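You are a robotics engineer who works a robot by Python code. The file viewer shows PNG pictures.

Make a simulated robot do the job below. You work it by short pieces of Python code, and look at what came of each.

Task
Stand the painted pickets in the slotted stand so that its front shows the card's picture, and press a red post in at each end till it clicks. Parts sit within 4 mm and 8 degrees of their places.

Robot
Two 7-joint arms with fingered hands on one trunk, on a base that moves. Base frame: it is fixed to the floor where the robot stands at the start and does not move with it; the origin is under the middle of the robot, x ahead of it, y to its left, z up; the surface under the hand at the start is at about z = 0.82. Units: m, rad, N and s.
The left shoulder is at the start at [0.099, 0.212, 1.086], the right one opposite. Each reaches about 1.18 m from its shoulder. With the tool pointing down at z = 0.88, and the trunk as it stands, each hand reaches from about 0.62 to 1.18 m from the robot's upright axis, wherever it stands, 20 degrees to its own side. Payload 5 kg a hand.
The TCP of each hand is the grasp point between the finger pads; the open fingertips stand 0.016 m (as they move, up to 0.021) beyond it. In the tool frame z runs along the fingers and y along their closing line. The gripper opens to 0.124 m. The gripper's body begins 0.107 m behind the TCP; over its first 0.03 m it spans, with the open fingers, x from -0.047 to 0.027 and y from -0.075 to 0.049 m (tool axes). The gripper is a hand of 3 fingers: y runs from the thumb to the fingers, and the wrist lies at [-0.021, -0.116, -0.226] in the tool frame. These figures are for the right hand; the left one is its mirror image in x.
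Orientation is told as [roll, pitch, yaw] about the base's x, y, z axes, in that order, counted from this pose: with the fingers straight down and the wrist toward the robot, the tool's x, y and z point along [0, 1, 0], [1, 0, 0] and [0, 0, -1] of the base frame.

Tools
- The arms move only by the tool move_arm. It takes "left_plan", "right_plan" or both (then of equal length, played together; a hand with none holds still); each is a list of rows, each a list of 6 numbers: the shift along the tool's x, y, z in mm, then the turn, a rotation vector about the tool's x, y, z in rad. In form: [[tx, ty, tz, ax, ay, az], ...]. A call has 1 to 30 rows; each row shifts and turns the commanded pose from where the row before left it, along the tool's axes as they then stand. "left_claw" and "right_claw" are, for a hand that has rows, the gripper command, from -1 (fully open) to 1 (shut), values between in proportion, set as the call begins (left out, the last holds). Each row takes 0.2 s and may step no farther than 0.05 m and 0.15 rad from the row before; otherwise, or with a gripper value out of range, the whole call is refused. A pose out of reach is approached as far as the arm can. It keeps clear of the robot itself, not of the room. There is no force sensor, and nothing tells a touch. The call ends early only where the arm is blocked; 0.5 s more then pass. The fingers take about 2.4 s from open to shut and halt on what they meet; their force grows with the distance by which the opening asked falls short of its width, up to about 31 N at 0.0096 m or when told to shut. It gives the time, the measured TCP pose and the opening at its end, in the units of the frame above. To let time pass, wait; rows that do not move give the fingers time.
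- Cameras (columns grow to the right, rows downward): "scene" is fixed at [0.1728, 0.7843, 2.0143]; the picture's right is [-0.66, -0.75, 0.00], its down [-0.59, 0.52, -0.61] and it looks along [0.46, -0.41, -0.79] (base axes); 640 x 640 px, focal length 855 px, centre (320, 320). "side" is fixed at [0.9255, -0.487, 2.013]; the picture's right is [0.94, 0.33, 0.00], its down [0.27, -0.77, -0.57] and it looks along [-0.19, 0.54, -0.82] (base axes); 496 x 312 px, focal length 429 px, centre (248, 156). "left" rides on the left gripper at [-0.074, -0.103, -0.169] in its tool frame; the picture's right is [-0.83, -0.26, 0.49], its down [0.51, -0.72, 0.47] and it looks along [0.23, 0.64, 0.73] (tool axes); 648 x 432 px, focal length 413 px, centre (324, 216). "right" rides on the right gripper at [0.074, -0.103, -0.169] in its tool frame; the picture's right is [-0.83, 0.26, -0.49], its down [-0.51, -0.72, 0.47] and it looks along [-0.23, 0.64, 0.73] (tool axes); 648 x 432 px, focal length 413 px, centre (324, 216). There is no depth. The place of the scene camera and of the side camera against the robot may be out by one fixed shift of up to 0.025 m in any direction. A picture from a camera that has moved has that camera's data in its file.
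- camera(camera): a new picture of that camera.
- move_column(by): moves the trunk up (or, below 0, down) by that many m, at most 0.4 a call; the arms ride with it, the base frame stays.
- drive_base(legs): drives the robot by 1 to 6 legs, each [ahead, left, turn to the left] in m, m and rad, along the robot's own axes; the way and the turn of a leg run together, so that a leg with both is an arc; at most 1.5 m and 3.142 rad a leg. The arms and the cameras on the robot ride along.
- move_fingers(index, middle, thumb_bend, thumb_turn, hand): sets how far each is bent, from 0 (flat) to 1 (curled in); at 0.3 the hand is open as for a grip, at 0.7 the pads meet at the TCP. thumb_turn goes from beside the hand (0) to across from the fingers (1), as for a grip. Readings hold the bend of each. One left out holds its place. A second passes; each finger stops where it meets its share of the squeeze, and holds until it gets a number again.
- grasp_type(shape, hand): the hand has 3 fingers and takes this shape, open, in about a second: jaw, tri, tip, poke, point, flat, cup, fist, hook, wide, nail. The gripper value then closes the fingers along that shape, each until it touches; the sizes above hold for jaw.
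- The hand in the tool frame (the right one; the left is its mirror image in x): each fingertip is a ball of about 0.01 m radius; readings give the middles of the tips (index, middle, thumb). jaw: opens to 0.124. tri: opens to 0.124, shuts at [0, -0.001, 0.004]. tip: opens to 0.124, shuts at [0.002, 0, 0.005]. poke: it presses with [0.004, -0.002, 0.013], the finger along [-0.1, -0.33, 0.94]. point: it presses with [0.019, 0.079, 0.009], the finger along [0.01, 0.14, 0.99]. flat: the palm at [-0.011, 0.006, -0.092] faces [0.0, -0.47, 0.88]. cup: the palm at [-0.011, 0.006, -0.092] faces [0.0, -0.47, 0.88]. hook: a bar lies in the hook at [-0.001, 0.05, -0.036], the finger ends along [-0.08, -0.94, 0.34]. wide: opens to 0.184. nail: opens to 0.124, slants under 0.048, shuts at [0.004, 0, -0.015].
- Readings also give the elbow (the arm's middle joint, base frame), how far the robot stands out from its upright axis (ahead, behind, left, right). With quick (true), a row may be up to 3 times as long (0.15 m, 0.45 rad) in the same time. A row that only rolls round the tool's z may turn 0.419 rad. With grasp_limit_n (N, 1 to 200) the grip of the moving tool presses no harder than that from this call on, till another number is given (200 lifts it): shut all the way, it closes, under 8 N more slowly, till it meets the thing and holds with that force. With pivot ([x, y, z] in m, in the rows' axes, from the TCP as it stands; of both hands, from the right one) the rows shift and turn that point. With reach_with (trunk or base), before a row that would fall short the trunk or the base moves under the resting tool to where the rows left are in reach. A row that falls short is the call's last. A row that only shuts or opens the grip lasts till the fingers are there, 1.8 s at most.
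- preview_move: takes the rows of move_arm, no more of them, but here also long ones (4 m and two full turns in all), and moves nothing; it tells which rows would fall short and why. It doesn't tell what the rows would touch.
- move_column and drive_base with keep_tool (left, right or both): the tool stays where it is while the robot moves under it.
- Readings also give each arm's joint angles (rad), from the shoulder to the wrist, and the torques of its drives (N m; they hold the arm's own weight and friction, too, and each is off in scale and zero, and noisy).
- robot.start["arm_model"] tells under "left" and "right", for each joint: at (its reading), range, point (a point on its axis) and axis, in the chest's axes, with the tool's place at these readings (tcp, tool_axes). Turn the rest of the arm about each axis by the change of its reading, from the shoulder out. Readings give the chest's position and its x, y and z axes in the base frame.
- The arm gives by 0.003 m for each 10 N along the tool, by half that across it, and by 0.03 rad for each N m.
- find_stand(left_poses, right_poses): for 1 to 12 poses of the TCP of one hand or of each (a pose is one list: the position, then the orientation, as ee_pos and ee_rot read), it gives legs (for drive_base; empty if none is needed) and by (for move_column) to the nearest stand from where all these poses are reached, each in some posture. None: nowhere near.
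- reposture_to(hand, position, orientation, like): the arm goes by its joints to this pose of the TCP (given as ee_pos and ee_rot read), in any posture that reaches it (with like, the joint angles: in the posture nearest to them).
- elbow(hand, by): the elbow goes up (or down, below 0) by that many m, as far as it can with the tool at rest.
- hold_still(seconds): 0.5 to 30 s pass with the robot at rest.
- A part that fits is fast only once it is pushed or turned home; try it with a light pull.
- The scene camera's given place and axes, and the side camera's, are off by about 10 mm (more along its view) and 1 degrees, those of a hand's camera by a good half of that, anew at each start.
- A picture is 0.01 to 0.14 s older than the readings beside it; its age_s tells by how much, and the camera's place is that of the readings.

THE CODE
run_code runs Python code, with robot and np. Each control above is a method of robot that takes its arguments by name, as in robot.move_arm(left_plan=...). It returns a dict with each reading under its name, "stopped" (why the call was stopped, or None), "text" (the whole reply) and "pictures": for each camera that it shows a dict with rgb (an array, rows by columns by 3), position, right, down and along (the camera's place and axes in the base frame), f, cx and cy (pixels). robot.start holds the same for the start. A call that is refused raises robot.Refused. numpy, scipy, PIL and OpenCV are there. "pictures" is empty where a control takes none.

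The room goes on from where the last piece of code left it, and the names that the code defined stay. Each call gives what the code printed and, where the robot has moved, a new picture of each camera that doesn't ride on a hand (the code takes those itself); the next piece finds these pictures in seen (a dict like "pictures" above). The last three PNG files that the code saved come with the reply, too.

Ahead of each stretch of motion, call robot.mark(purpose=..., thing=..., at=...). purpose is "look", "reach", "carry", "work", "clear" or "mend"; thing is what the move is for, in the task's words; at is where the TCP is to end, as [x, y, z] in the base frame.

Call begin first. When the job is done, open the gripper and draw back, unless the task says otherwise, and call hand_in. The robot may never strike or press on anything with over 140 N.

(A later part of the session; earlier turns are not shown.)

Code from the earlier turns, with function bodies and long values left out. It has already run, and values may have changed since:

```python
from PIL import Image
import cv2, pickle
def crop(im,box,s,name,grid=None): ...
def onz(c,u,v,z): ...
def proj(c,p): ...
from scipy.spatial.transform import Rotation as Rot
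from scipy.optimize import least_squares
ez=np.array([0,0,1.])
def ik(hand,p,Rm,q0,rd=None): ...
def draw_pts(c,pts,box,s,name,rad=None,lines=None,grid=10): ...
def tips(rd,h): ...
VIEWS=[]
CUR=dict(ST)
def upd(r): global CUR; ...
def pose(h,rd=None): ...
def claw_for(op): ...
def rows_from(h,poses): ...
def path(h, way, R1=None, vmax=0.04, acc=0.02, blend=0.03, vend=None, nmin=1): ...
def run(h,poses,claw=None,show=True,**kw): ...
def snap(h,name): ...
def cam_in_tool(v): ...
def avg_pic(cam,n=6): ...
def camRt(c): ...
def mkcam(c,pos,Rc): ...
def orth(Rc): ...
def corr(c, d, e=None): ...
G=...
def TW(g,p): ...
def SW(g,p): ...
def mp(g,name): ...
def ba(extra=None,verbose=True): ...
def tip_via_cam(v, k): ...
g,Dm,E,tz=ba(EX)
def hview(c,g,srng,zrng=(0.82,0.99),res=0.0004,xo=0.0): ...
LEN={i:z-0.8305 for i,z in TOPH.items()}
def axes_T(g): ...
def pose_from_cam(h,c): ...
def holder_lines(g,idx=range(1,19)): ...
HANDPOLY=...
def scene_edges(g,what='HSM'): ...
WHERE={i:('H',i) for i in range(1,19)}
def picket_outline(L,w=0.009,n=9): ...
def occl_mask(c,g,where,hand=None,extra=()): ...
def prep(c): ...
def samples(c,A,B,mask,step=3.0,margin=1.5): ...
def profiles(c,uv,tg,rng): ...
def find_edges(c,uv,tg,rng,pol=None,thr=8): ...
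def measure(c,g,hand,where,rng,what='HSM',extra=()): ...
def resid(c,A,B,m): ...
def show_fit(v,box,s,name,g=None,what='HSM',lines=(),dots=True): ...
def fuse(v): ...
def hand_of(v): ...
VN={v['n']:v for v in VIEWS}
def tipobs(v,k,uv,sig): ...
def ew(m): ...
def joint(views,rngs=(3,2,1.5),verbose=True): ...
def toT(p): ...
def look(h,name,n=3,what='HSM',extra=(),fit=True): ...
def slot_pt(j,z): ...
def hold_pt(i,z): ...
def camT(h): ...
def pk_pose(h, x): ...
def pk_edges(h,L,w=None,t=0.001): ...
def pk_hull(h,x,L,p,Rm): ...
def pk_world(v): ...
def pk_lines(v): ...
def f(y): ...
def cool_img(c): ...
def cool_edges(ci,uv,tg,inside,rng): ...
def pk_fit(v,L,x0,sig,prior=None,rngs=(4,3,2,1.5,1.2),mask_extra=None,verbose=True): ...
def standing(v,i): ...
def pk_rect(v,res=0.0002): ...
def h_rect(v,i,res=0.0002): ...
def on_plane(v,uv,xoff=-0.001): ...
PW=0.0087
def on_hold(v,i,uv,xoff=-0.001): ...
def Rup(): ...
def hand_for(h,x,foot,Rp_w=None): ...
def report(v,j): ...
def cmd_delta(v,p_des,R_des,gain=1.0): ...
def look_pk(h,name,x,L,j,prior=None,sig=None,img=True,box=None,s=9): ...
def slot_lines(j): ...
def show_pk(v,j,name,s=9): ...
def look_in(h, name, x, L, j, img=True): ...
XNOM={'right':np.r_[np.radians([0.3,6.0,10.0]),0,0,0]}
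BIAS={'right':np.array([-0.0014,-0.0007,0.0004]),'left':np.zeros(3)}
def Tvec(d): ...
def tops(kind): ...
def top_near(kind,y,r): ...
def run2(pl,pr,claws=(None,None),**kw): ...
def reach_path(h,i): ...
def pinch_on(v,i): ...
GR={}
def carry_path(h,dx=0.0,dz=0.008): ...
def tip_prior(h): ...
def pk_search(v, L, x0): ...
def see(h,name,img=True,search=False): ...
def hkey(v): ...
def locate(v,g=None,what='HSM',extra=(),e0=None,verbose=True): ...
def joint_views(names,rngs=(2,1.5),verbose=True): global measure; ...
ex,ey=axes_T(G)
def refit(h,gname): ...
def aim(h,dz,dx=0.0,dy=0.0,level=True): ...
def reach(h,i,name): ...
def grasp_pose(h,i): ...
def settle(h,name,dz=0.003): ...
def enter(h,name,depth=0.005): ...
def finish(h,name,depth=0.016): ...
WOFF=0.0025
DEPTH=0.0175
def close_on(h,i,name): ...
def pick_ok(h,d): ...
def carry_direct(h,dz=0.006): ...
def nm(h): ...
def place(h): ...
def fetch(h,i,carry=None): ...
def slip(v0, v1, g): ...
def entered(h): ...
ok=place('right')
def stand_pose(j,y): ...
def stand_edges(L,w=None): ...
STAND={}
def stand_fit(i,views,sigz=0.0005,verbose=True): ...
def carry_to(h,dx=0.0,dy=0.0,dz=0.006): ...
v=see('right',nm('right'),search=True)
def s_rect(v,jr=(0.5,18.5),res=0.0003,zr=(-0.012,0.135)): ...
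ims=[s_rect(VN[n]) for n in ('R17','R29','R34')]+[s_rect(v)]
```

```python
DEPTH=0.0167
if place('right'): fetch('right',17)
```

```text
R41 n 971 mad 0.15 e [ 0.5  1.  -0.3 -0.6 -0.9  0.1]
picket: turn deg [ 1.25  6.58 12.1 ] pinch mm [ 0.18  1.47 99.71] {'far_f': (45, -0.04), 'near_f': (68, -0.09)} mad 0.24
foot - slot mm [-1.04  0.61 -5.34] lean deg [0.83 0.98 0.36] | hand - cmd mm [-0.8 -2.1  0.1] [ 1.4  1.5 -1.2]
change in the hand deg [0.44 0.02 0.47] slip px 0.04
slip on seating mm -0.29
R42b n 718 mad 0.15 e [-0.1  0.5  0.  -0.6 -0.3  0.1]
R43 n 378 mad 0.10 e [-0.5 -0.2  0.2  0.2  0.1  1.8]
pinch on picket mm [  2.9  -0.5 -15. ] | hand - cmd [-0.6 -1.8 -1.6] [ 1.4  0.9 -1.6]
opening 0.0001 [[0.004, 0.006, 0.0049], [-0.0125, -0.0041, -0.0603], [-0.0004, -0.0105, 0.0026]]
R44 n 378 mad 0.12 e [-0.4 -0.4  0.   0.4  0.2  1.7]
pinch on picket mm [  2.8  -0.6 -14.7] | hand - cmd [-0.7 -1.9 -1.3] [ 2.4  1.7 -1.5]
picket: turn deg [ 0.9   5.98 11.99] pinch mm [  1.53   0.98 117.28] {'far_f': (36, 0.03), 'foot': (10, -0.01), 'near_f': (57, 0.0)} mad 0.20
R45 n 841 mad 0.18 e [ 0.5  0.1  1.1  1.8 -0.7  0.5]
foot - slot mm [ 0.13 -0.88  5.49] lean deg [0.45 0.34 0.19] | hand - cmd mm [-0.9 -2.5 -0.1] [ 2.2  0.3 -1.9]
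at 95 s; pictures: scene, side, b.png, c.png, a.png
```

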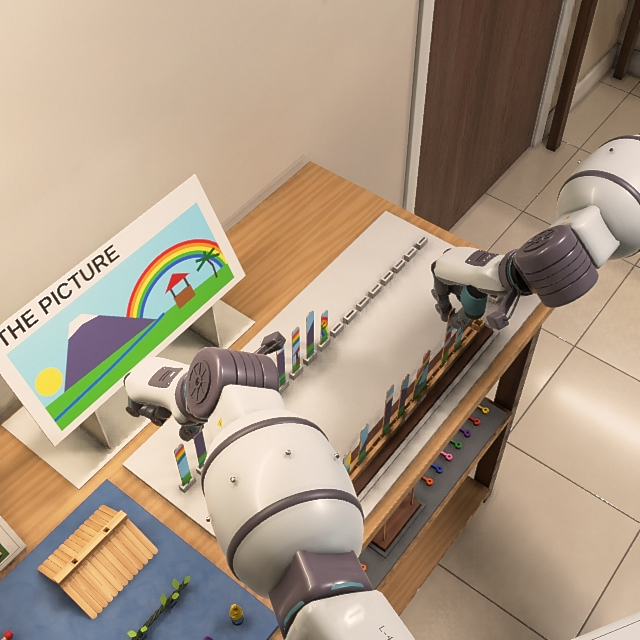

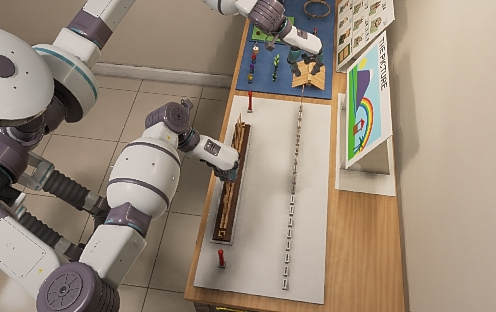

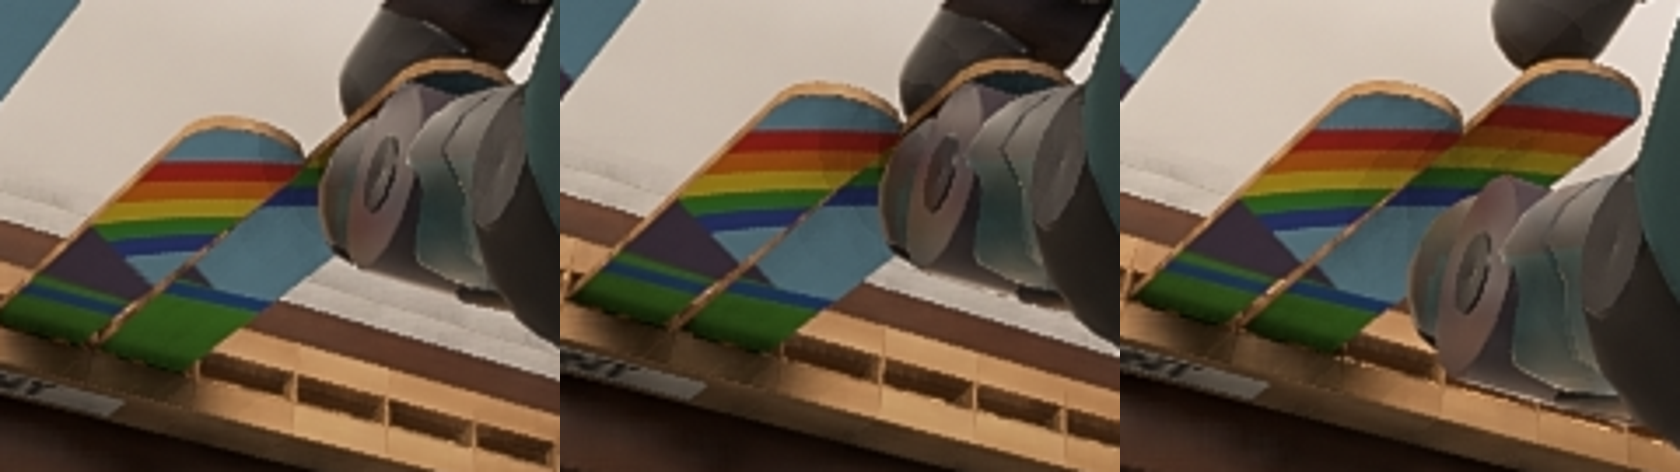

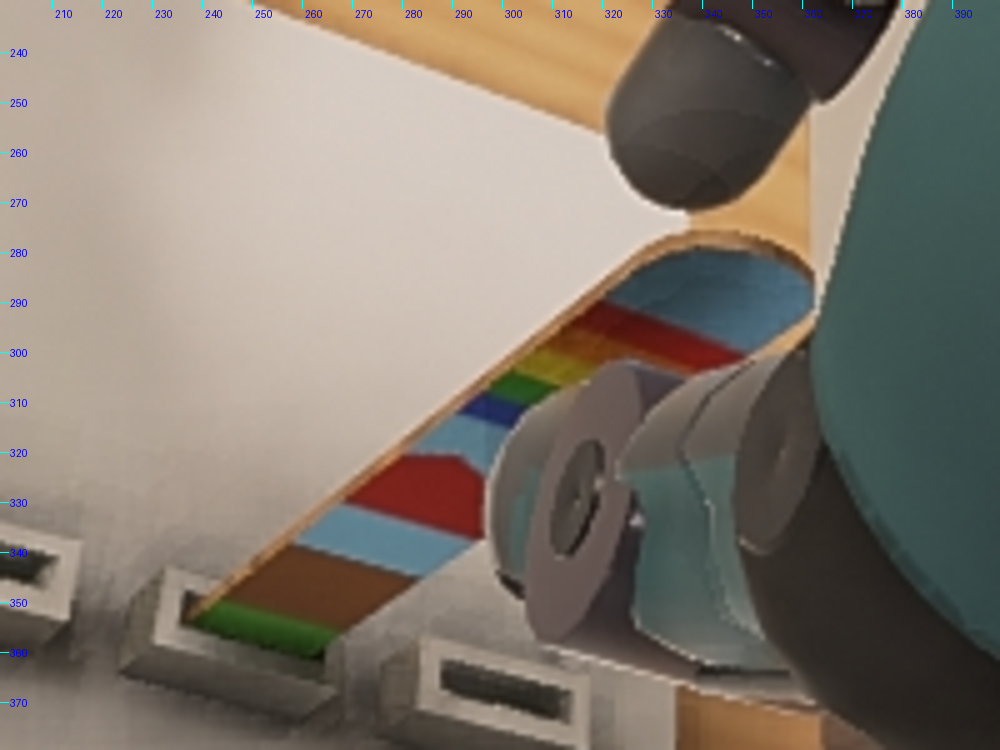

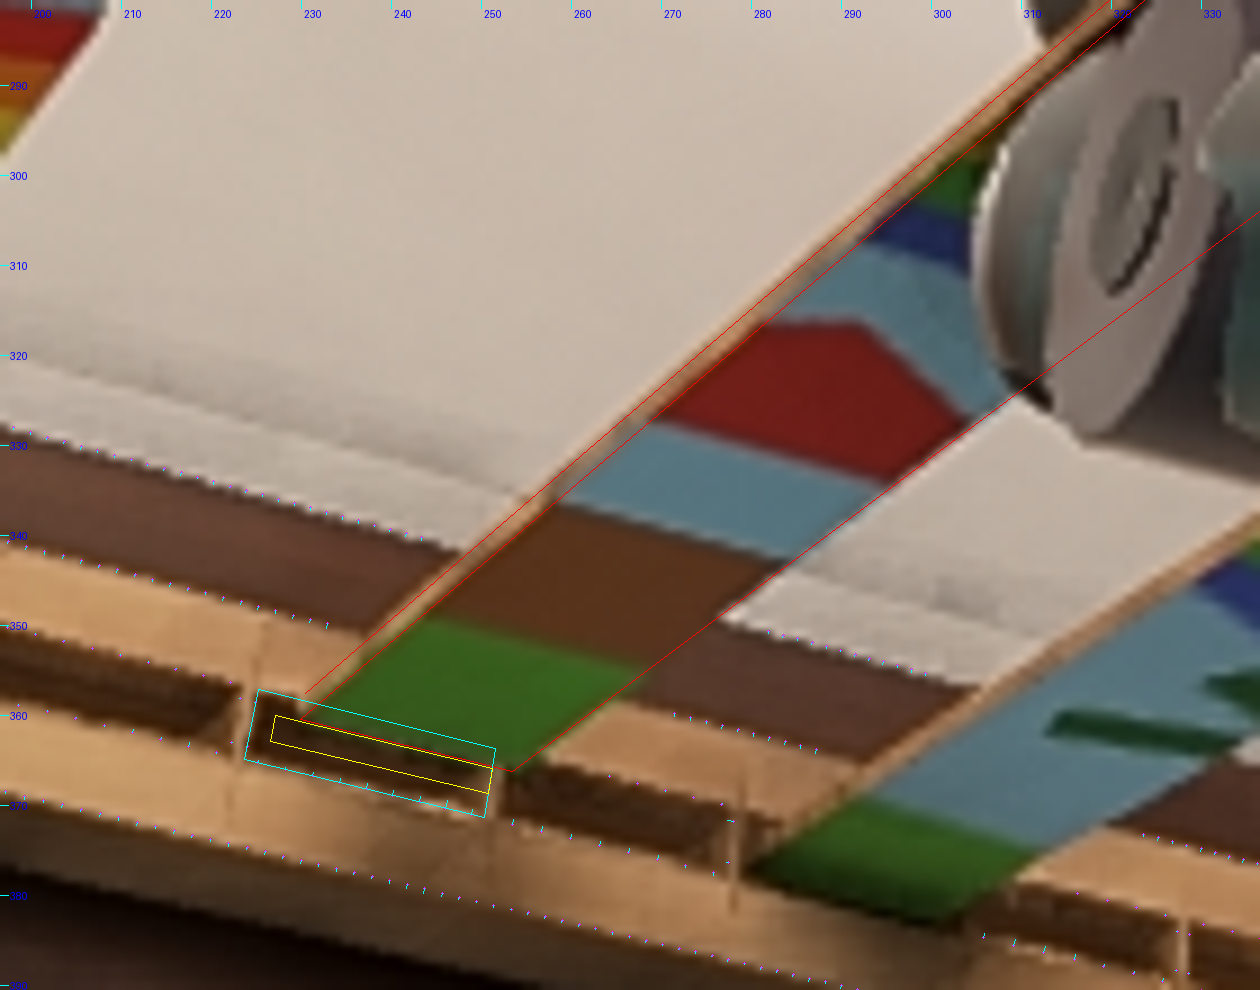

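```python
BIAS['right']=np.array([-0.0009,-0.002,0.0])
if place('right'): fetch('right',10)
```

```text
R46 n 832 mad 0.17 e [ 0.6 -0.   0.5  0.1 -0.3 -0.1]
picket: turn deg [ 1.25  6.49 12.43] pinch mm [  1.51   0.91 117.28] {'far_f': (29, -0.05), 'near_f': (52, 0.01)} mad 0.20
foot - slot mm [-0.15  0.28 -5.09] lean deg [0.83 0.95 0.67] | hand - cmd mm [ 0.2 -3.1 -0.2] [ 2.   2.5 -1.5]
change in the hand deg [0.34 0.51 0.44] slip px -0.1
slip on seating mm -0.01
R47b n 717 mad 0.15 e [ 0.6  0.   0.8  0.4 -0.6  0. ]
R48 n 397 mad 0.23 e [-0.1  1.3  0.2  1.  -1.   0.2]
pinch on picket mm [  1.7  -1.  -12.4] | hand - cmd [-1.2 -3.   0.6] [ 0.9  1.9 -1.1]
opening 0.0 [[0.0029, 0.0086, 0.0053], [-0.0119, -0.0051, -0.0604], [-0.0002, -0.0087, 0.004]]
R49 n 498 mad 0.21 e [-0.2  0.9  0.1  0.8 -0.2  0. ]
pinch on picket mm [  2.5  -0.6 -12.5] | hand - cmd [-0.4 -2.6  0.5] [ 2.3  0.6 -1.1]
picket: turn deg [ 0.98  6.93 10.26] pinch mm [-0.85  1.99 81.84] {'far_f': (29, 0.07), 'foot': (11, -0.04), 'near_f': (64, 0.09)} mad 0.17
R50 n 813 mad 0.13 e [ 0.2  0.6 -0.   1.1 -0.5  0.5]
foot - slot mm [-1.1  -0.67  6.62] lean deg [ 0.75  1.28 -1.52] | hand - cmd mm [-0.5 -2.1  0.6] [ 2.7  0.6 -1.8]
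at 105 s; pictures: scene, side, b.png, c.png, a.png
```

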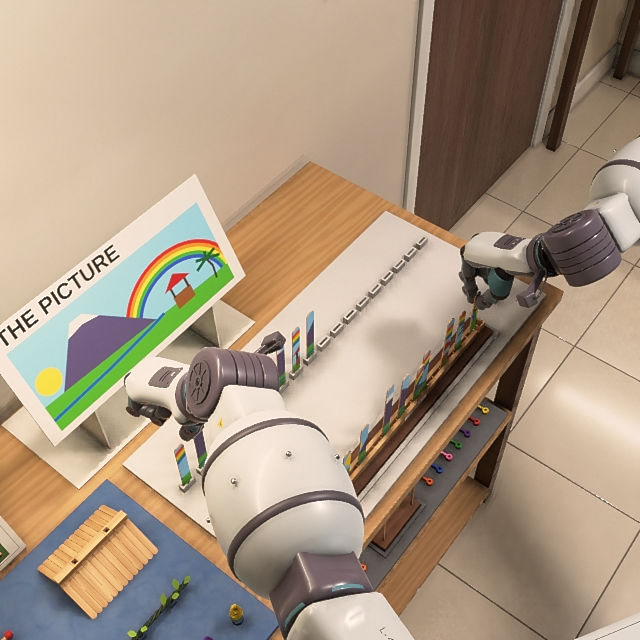

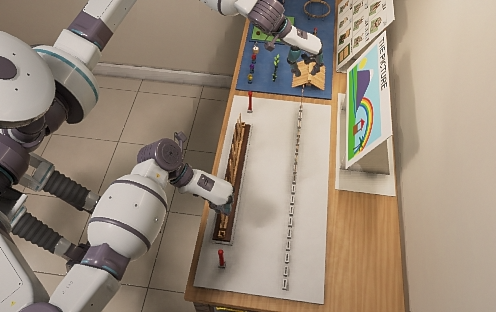

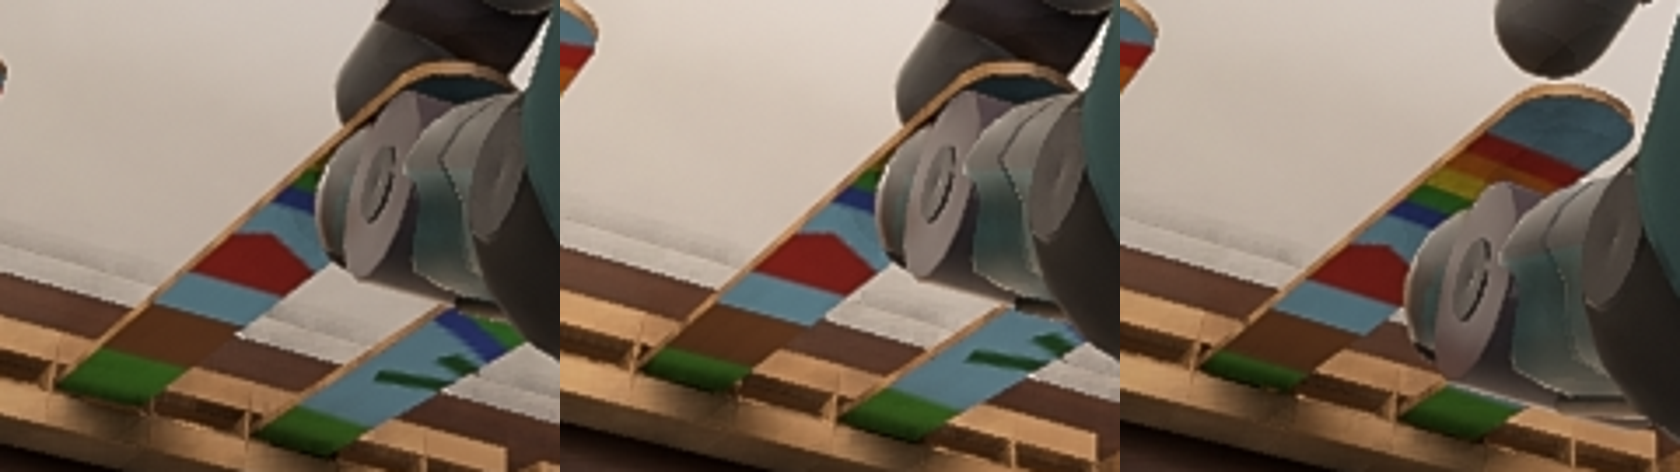

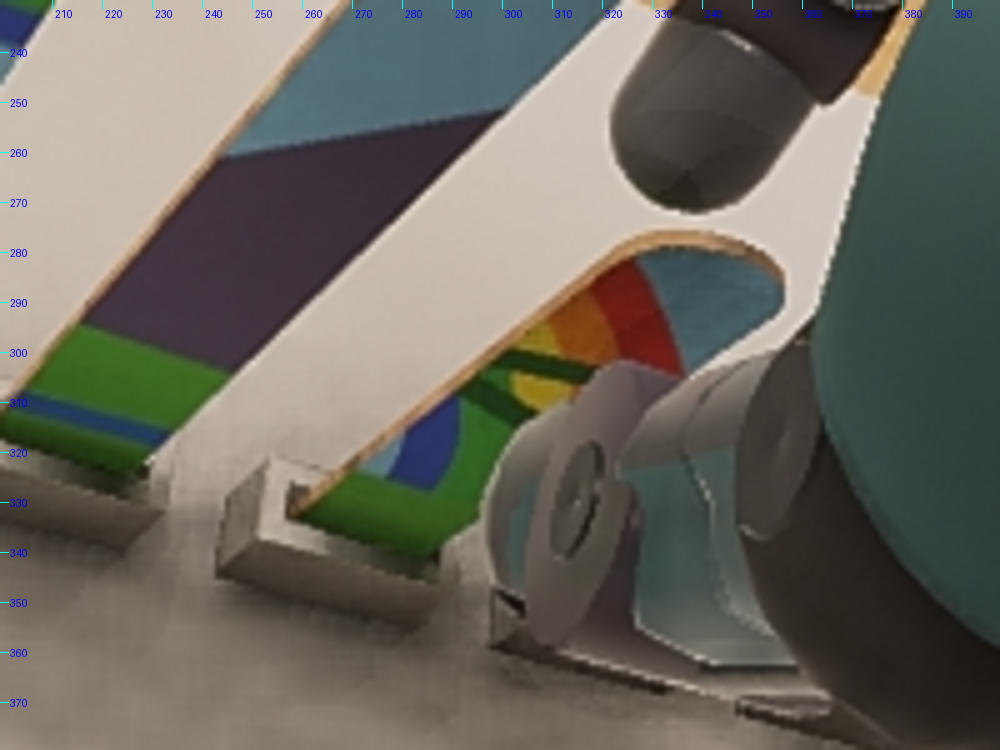

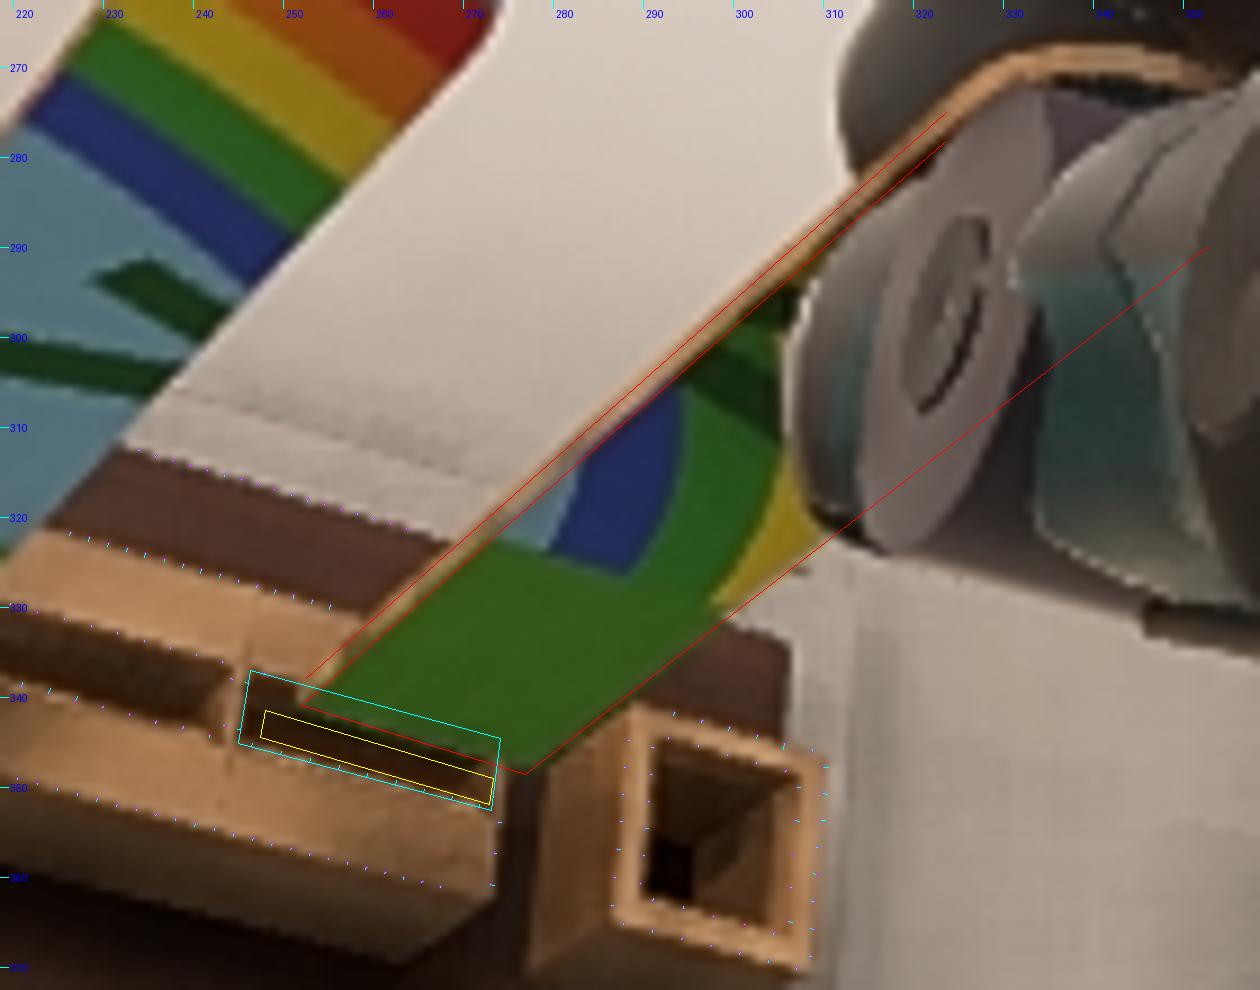

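```python
ok=place('right'); print(ok)
v5=VN['R5']; v6=VN['R6']
crop(v5['pic']['rgb'],(290,350,520,432),7,'a.png',10)
crop(v6['pic']['rgb'],(290,320,540,432),6.5,'c.png',10)
```

```text
R51 n 792 mad 0.13 e [ 1.1  0.5 -0.1  0.9 -0.4 -0.6]
picket: turn deg [ 1.44  7.27 10.1 ] pinch mm [-0.84  2.16 81.84] {'far_f': (23, 0.01), 'near_f': (58, 0.03)} mad 0.10
foot - slot mm [ 0.13  0.71 -3.37] lean deg [ 1.22  1.61 -1.65] | hand - cmd mm [ 0.1 -1.9  2.3] [ 2.1  1.2 -1.7]
change in the hand deg [ 0.46  0.34 -0.16] slip px 0.03
slip on seating mm 0.01
R52b n 757 mad 0.14 e [ 0.1  0.6 -0.1 -0.3 -0.5 -0.8]
True
at 109 s; pictures: scene, side, b.png, a.png, c.png
```

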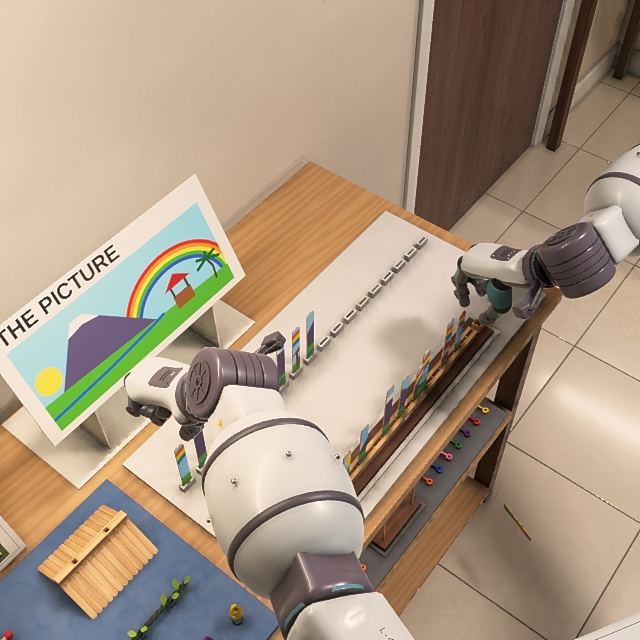

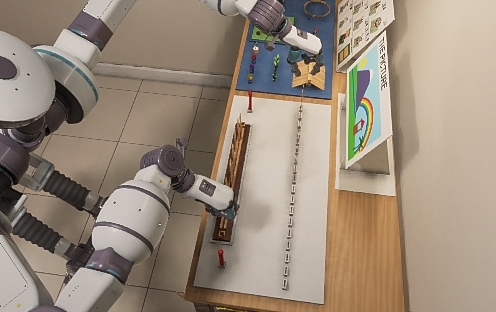

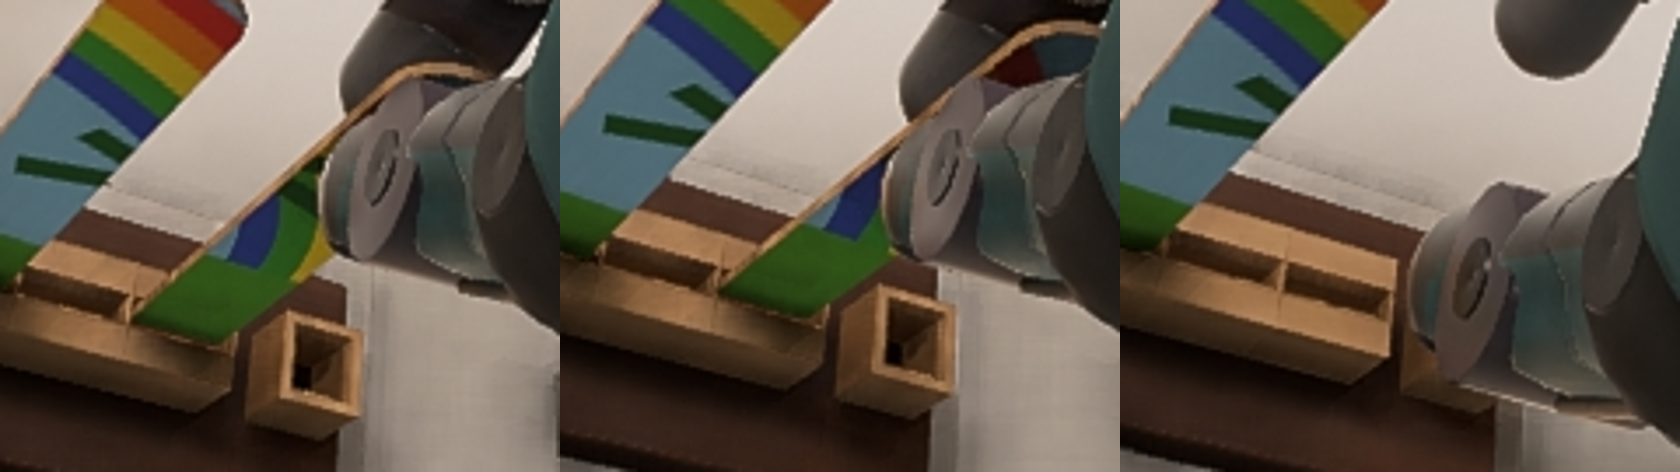

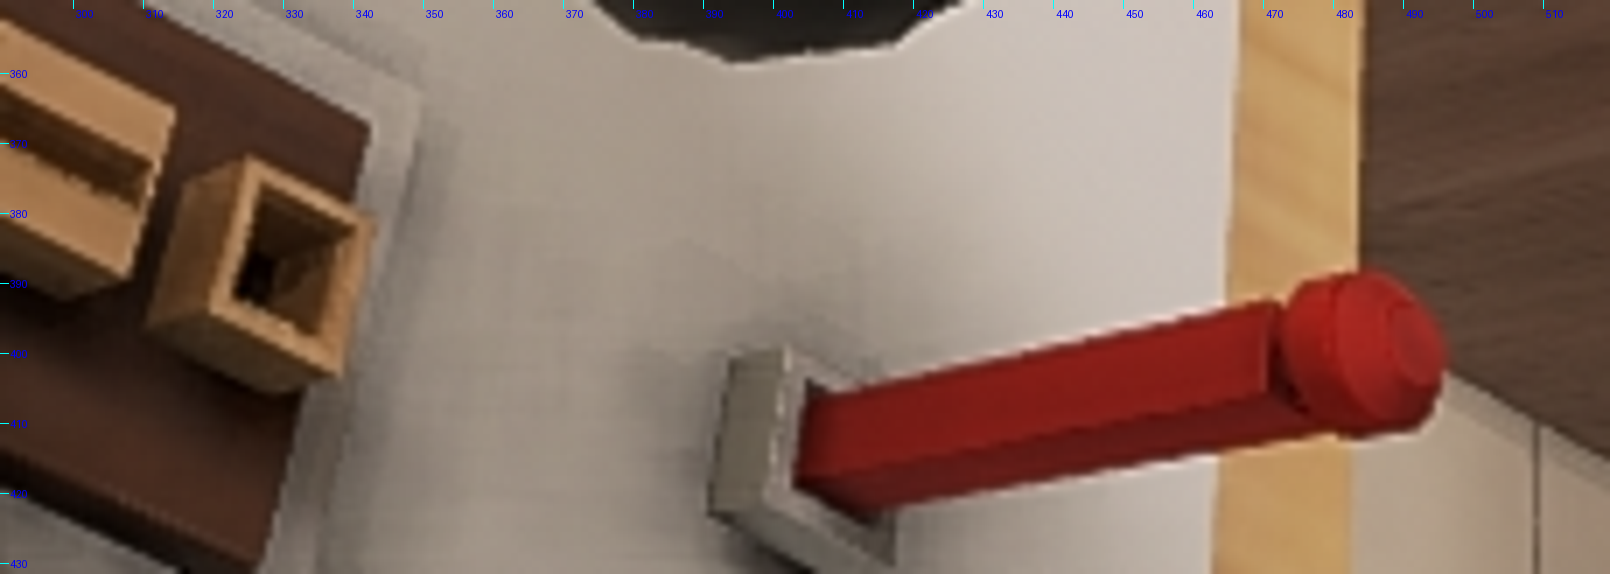

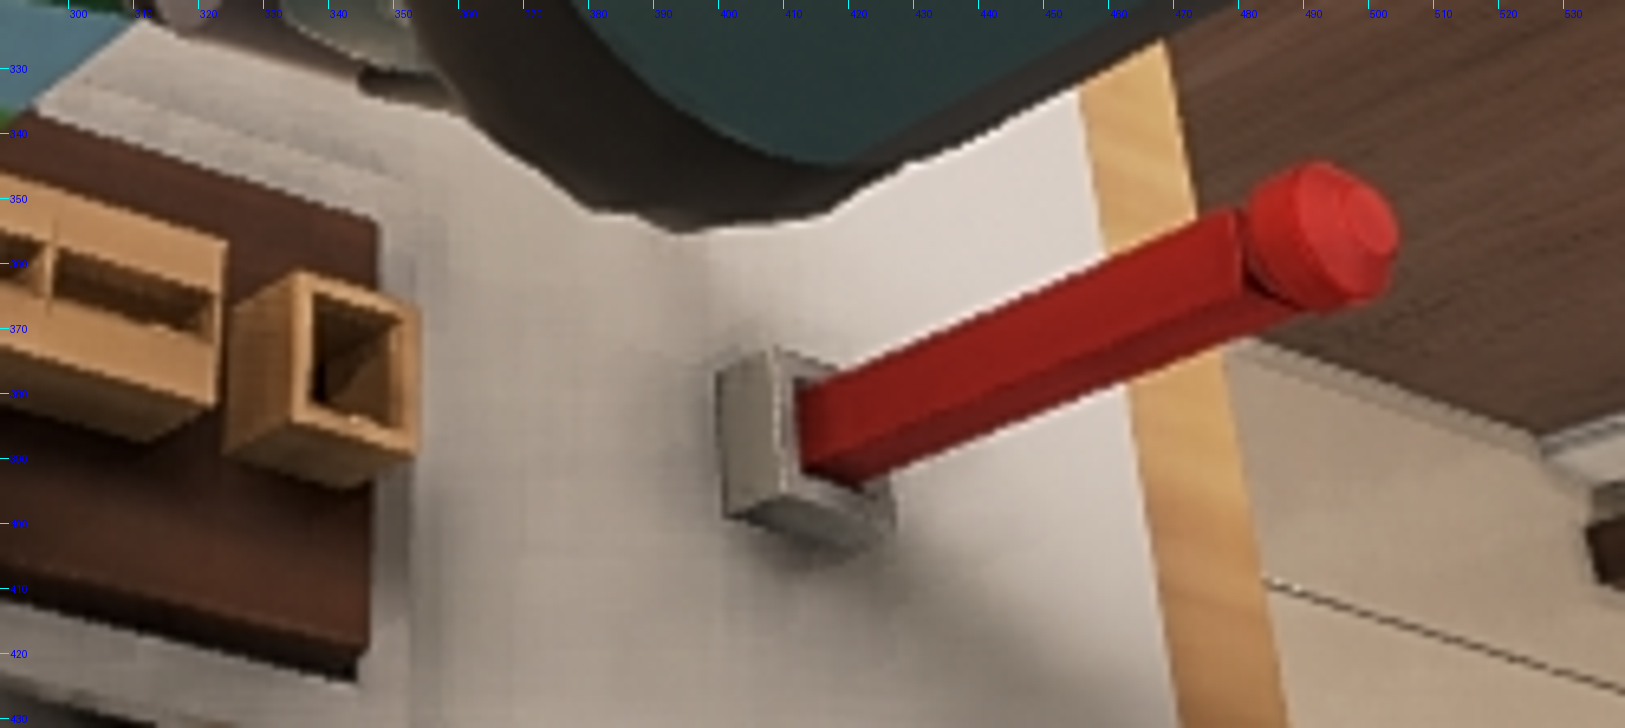

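```python
WHERE[10]=('floor',0)
S3=avg_pic('scene',6); D3=avg_pic('side',6)
crop(S3['rgb'],(400,380,640,640),5,'a.png',10)
crop(D3['rgb'],(0,100,260,312),5,'b.png',10)
print(CUR['text'])
a=[VN[n] for n in ('R50','R51','R52a')]
Image.fromarray(np.hstack([np.array(Image.fromarray(v['pic']['rgb']).crop((235,300,305,370)).resize((630,630),Image.BICUBIC)) for v in a])).save('c.png')
```

```text
time: 108.6
left_ee_pos: [0.7703, 0.5532, 1.0153]
left_ee_rot: [-0.001, -0.101, 0.363]
left_opening: 0.0311
left_shape: tip
left_bend: [0.6, 0.93, 0.6, 1.0]
left_fingertips: [[-0.002, 0.0234, 0.0051], [0.0134, -0.0042, -0.0566], [-0.0006, -0.0263, 0.0026]]
left_joint angles: [0.248, 1.997, 0.377, 1.778, 1.367, -0.929, 0.937]
left_joint torques: [21.27, 38.13, 16.9, -5.0, -0.66, 1.33, 0.37]
left_elbow: [0.2108, 0.6414, 1.267]
right_ee_pos: [0.6717, 0.024, 0.9247]
right_ee_rot: [0.003, -0.097, -0.023]
right_opening: 0.0243
right_shape: tip
right_bend: [0.61, 0.93, 0.62, 1.0]
right_fingertips: [[0.0018, 0.022, 0.0047], [-0.0133, -0.0042, -0.0581], [0.0005, -0.0228, 0.0028]]
right_joint angles: [2.372, 0.564, -1.62, 2.183, 0.97, -1.578, 1.649]
right_joint torques: [36.98, -1.09, 18.57, -2.07, -1.41, -0.39, -0.69]
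right_elbow: [0.5155, -0.4367, 1.1544]
right joints allow a turn about the tool's z of: [1.396, -4.363]
trunk travel left (down, up): [-0.275, 0.289]
robot x, y, heading: [0.0006, -0.0014, -0.003]
stands out: [0.827, 0.297, 0.731, 0.511]
chest position: [0.0829, -0.0017, 1.0964]
chest axes: [[0.8063, 0.0, -0.5916], [0.0, 1.0, 0.0], [0.5916, 0.0, 0.8063]]
at 109 s; pictures: a.png, b.png, c.png
```

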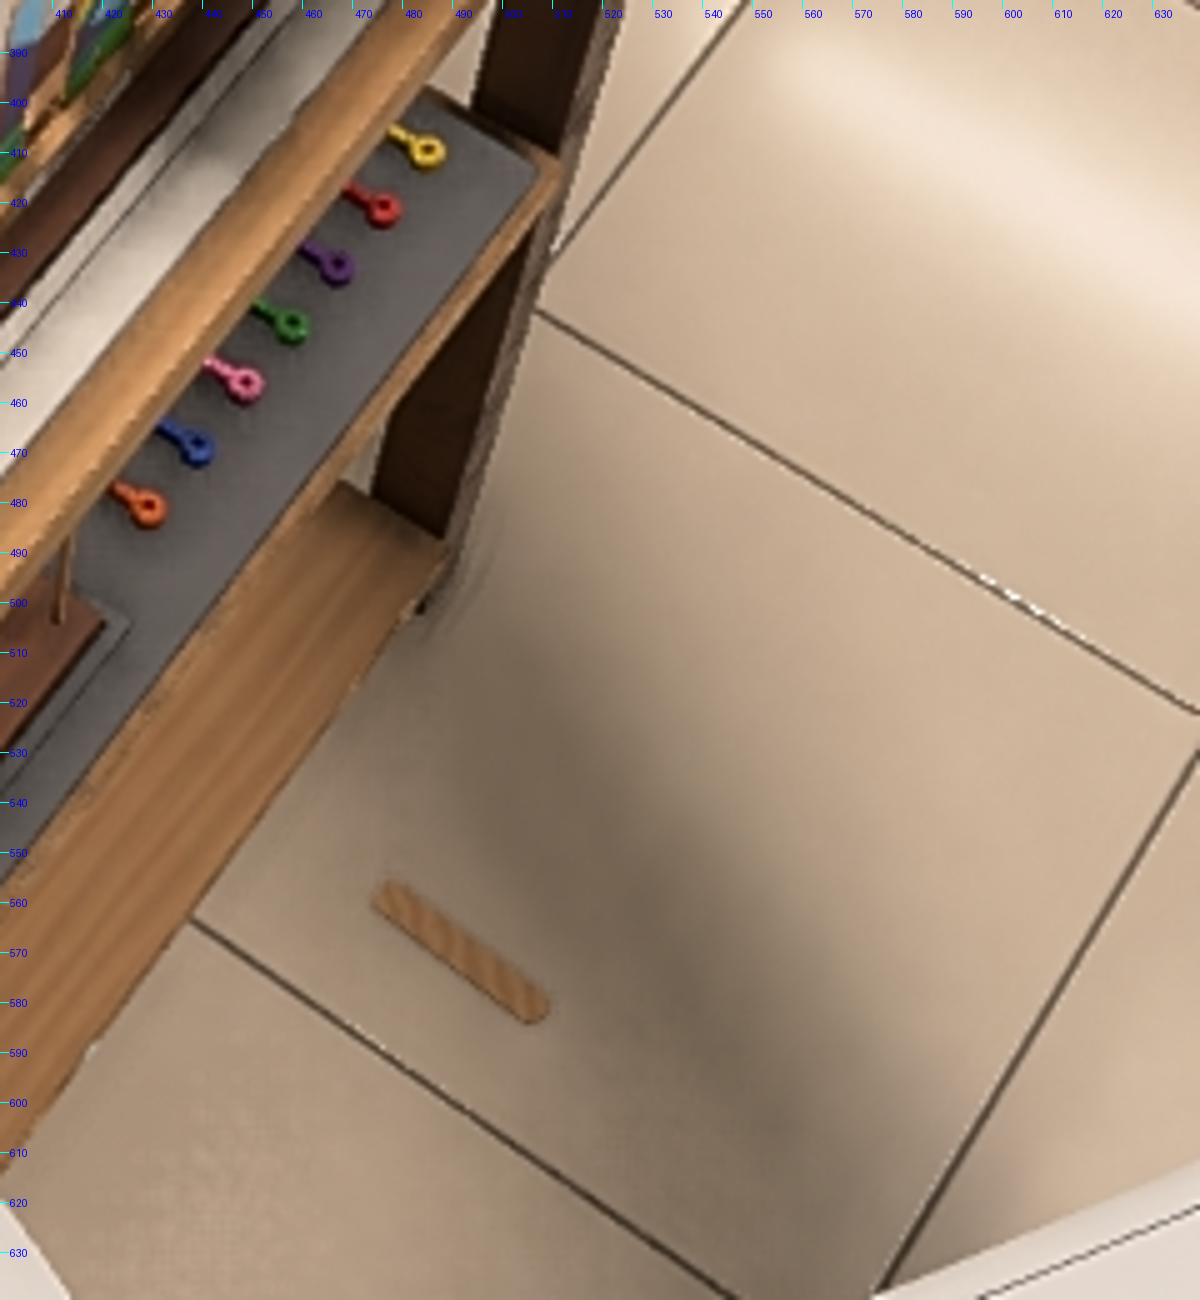

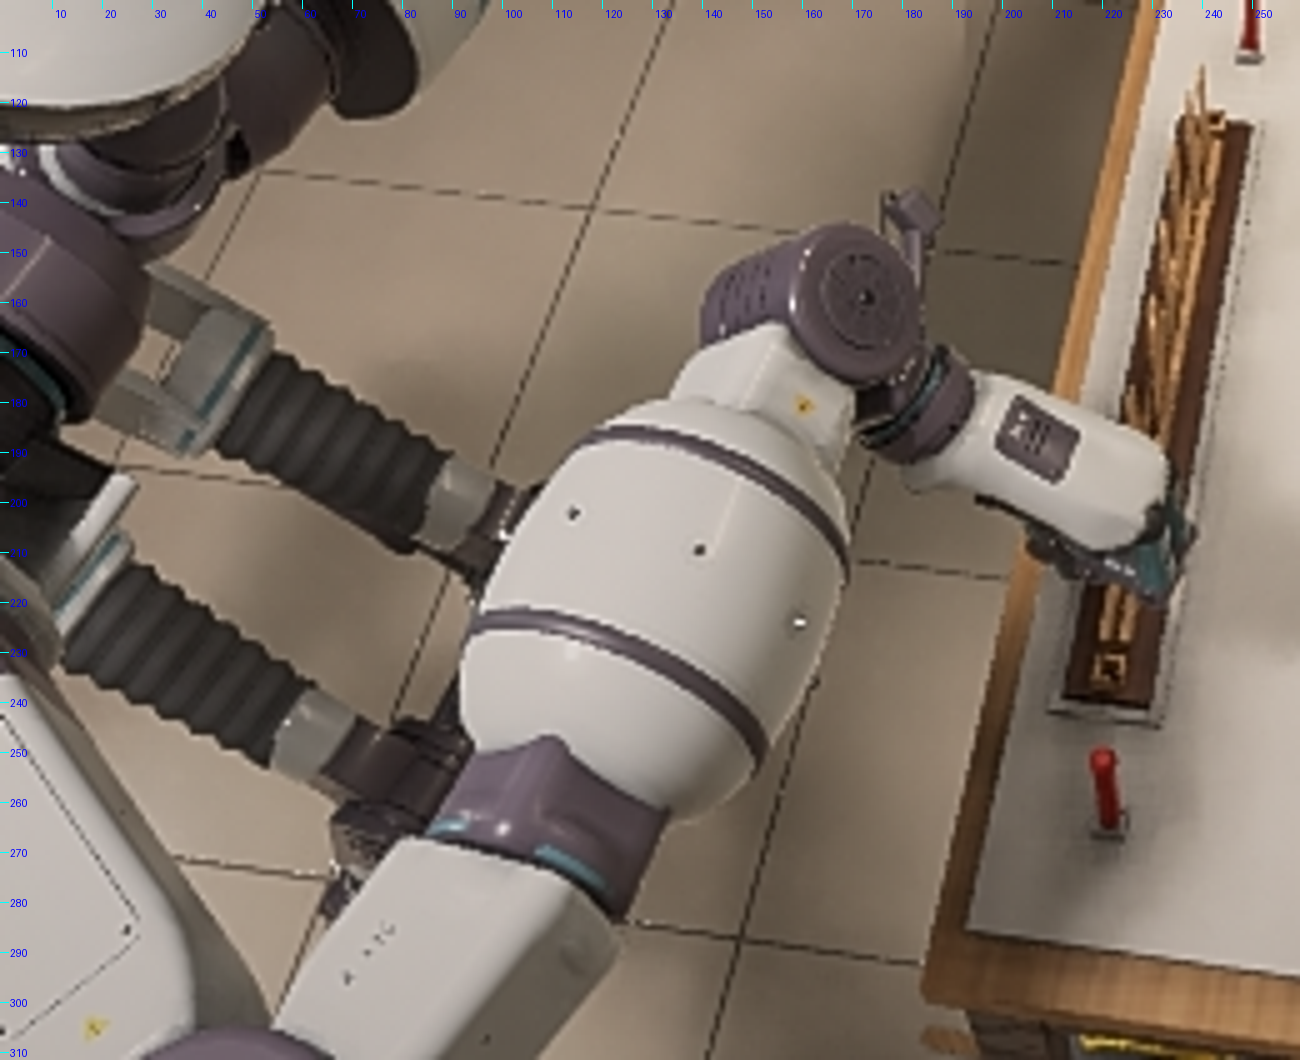

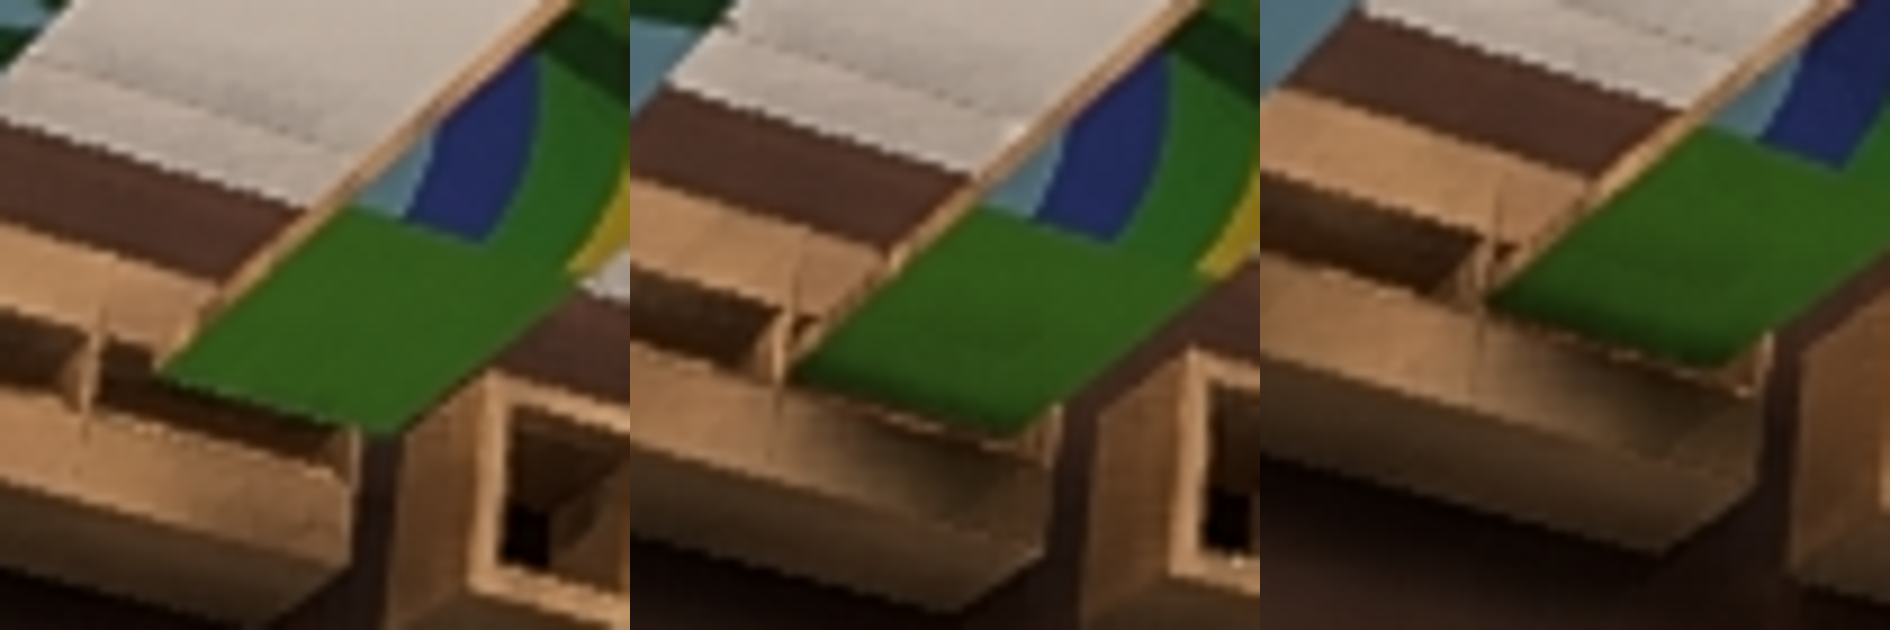

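```python
vb=VN['R52b']; big=avg_pic('right',12)
crop(big['rgb'],(215,300,315,370),16,'a.png',10)
crop(VN['R6']['pic']['rgb'],(0,240,130,320),13,'b.png',10)
Sc=corr(S3,Dm['scene'])
foot=onz(Sc,475.5,557.5,0.002); top=onz(Sc,508.3,582.8,0.002); mid=(foot+top)/2
print(foot,top,np.linalg.norm(foot-top),toT(foot),toT(top)); ang=np.arctan2(*(foot-top)[1::-1]); print(np.degrees(ang))
print('shelf edge',toT(onz(Sc,437,563,0.1)),toT(onz(Sc,484,501,0.0)),'table edge',toT(onz(Sc,400,497,0.82)))
for h,yaw in (('left',ang-np.pi/2),('right',ang+np.pi/2)):
    ps=[[float(mid[0]),float(mid[1]),z,0,0,float(yaw)] for z in (-0.01,0.1)]
    print(h,robot.find_stand(**{h+'_poses':ps})['text'])
Rl=grasp_pose('left',1)[1]; Rr=grasp_pose('right',1)[1]
for h,Rm in (('left',Rl),('right',Rr)):
    q=np.array(CUR[h+'_joint angles'])
    for n_,pt in [('H%d'%i,hold_pt(i,0.95)) for i in (1,4,6,8,9)]+[('S%d'%j,slot_pt(j,z)) for j in (12,13,15,17) for z in (0.94,1.0)]:
        qq,e=ik(h,pt,Rm,q); print(h,n_,np.round(qq,2),round(e,3))
```

```text
[ 0.5625 -0.0344  0.002 ] [ 0.4666 -0.046   0.002 ] 0.09659488506513969 [-0.3134 -0.2143  0.002 ] [-0.4098 -0.208   0.002 ]
6.877399049954731
shelf edge [-0.2613 -0.1046  0.1   ] [-0.2499 -0.359   0.    ] table edge [-0.2688  0.1331  0.82  ]
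left legs: [[0.075, 0.0, 0.0]]
by: -0.2
right legs: [[0.075, 0.0, 0.0]]
by: -0.2
left H1 [ 0.14  1.94  0.4   1.82  1.23 -0.89  1.03] 0.0
left H4 [-0.06  2.06  0.62  1.9   1.15 -0.98  1.26] 0.0
left H6 [-0.22  2.14  0.81  1.92  1.12 -1.08  1.38] 0.0
left H8 [-0.38  2.22  1.02  1.91  1.09 -1.2   1.46] 0.0
left H9 [-0.46  2.27  1.11  1.9   1.07 -1.26  1.49] 0.0
left S12 [-0.4   2.32  1.15  2.34  1.09 -1.52  1.89] 0.0
left S12 [-0.29  2.33  1.17  2.31  1.22 -1.51  1.82] 0.0
left S13 [-0.45  2.37  1.21  2.32  1.09 -1.55  1.91] 0.0
left S13 [-0.34  2.37  1.23  2.29  1.22 -1.55  1.84] 0.0
left S15 [-0.54  2.45  1.3   2.27  1.09 -1.62  1.93] 0.0
left S15 [-0.43  2.45  1.32  2.24  1.21 -1.62  1.87] 0.0
left S17 [-0.61  2.54  1.38  2.21  1.09 -1.69  1.94] 0.0
left S17 [-0.5   2.54  1.4   2.18  1.21 -1.68  1.9 ] 0.0
right H1 [ 2.33 -0.4  -1.57  1.03  0.94 -1.36  1.5 ] 7.203
right H4 [ 2.34 -0.37 -1.57  0.99  0.97 -1.46  1.41] 0.0
right H6 [ 2.35 -0.2  -1.59  1.2   0.99 -1.47  1.45] 0.0
right H8 [ 2.36 -0.04 -1.6   1.36  0.99 -1.46  1.46] 0.0
right H9 [ 2.35  0.04 -1.6   1.43  0.99 -1.46  1.45] 0.0
right S12 [ 2.49  0.28 -1.69  2.05  1.07 -1.58  1.82] 0.0
right S12 [ 2.54  0.29 -1.61  2.03  1.16 -1.62  1.76] 0.0
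right S13 [ 2.48  0.32 -1.69  2.08  1.06 -1.58  1.8 ] 0.0
right S13 [ 2.54  0.33 -1.61  2.05  1.15 -1.61  1.74] 0.0
right S15 [ 2.46  0.42 -1.68  2.13  1.04 -1.57  1.75] 0.0
right S15 [ 2.52  0.42 -1.6   2.1   1.13 -1.6   1.69] 0.0
right S17 [ 2.44  0.51 -1.66  2.16  1.02 -1.56  1.69] 0.0
right S17 [ 2.5   0.52 -1.59  2.13  1.12 -1.59  1.63] 0.0
at 109 s; pictures: scene, side, a.png, b.png
```

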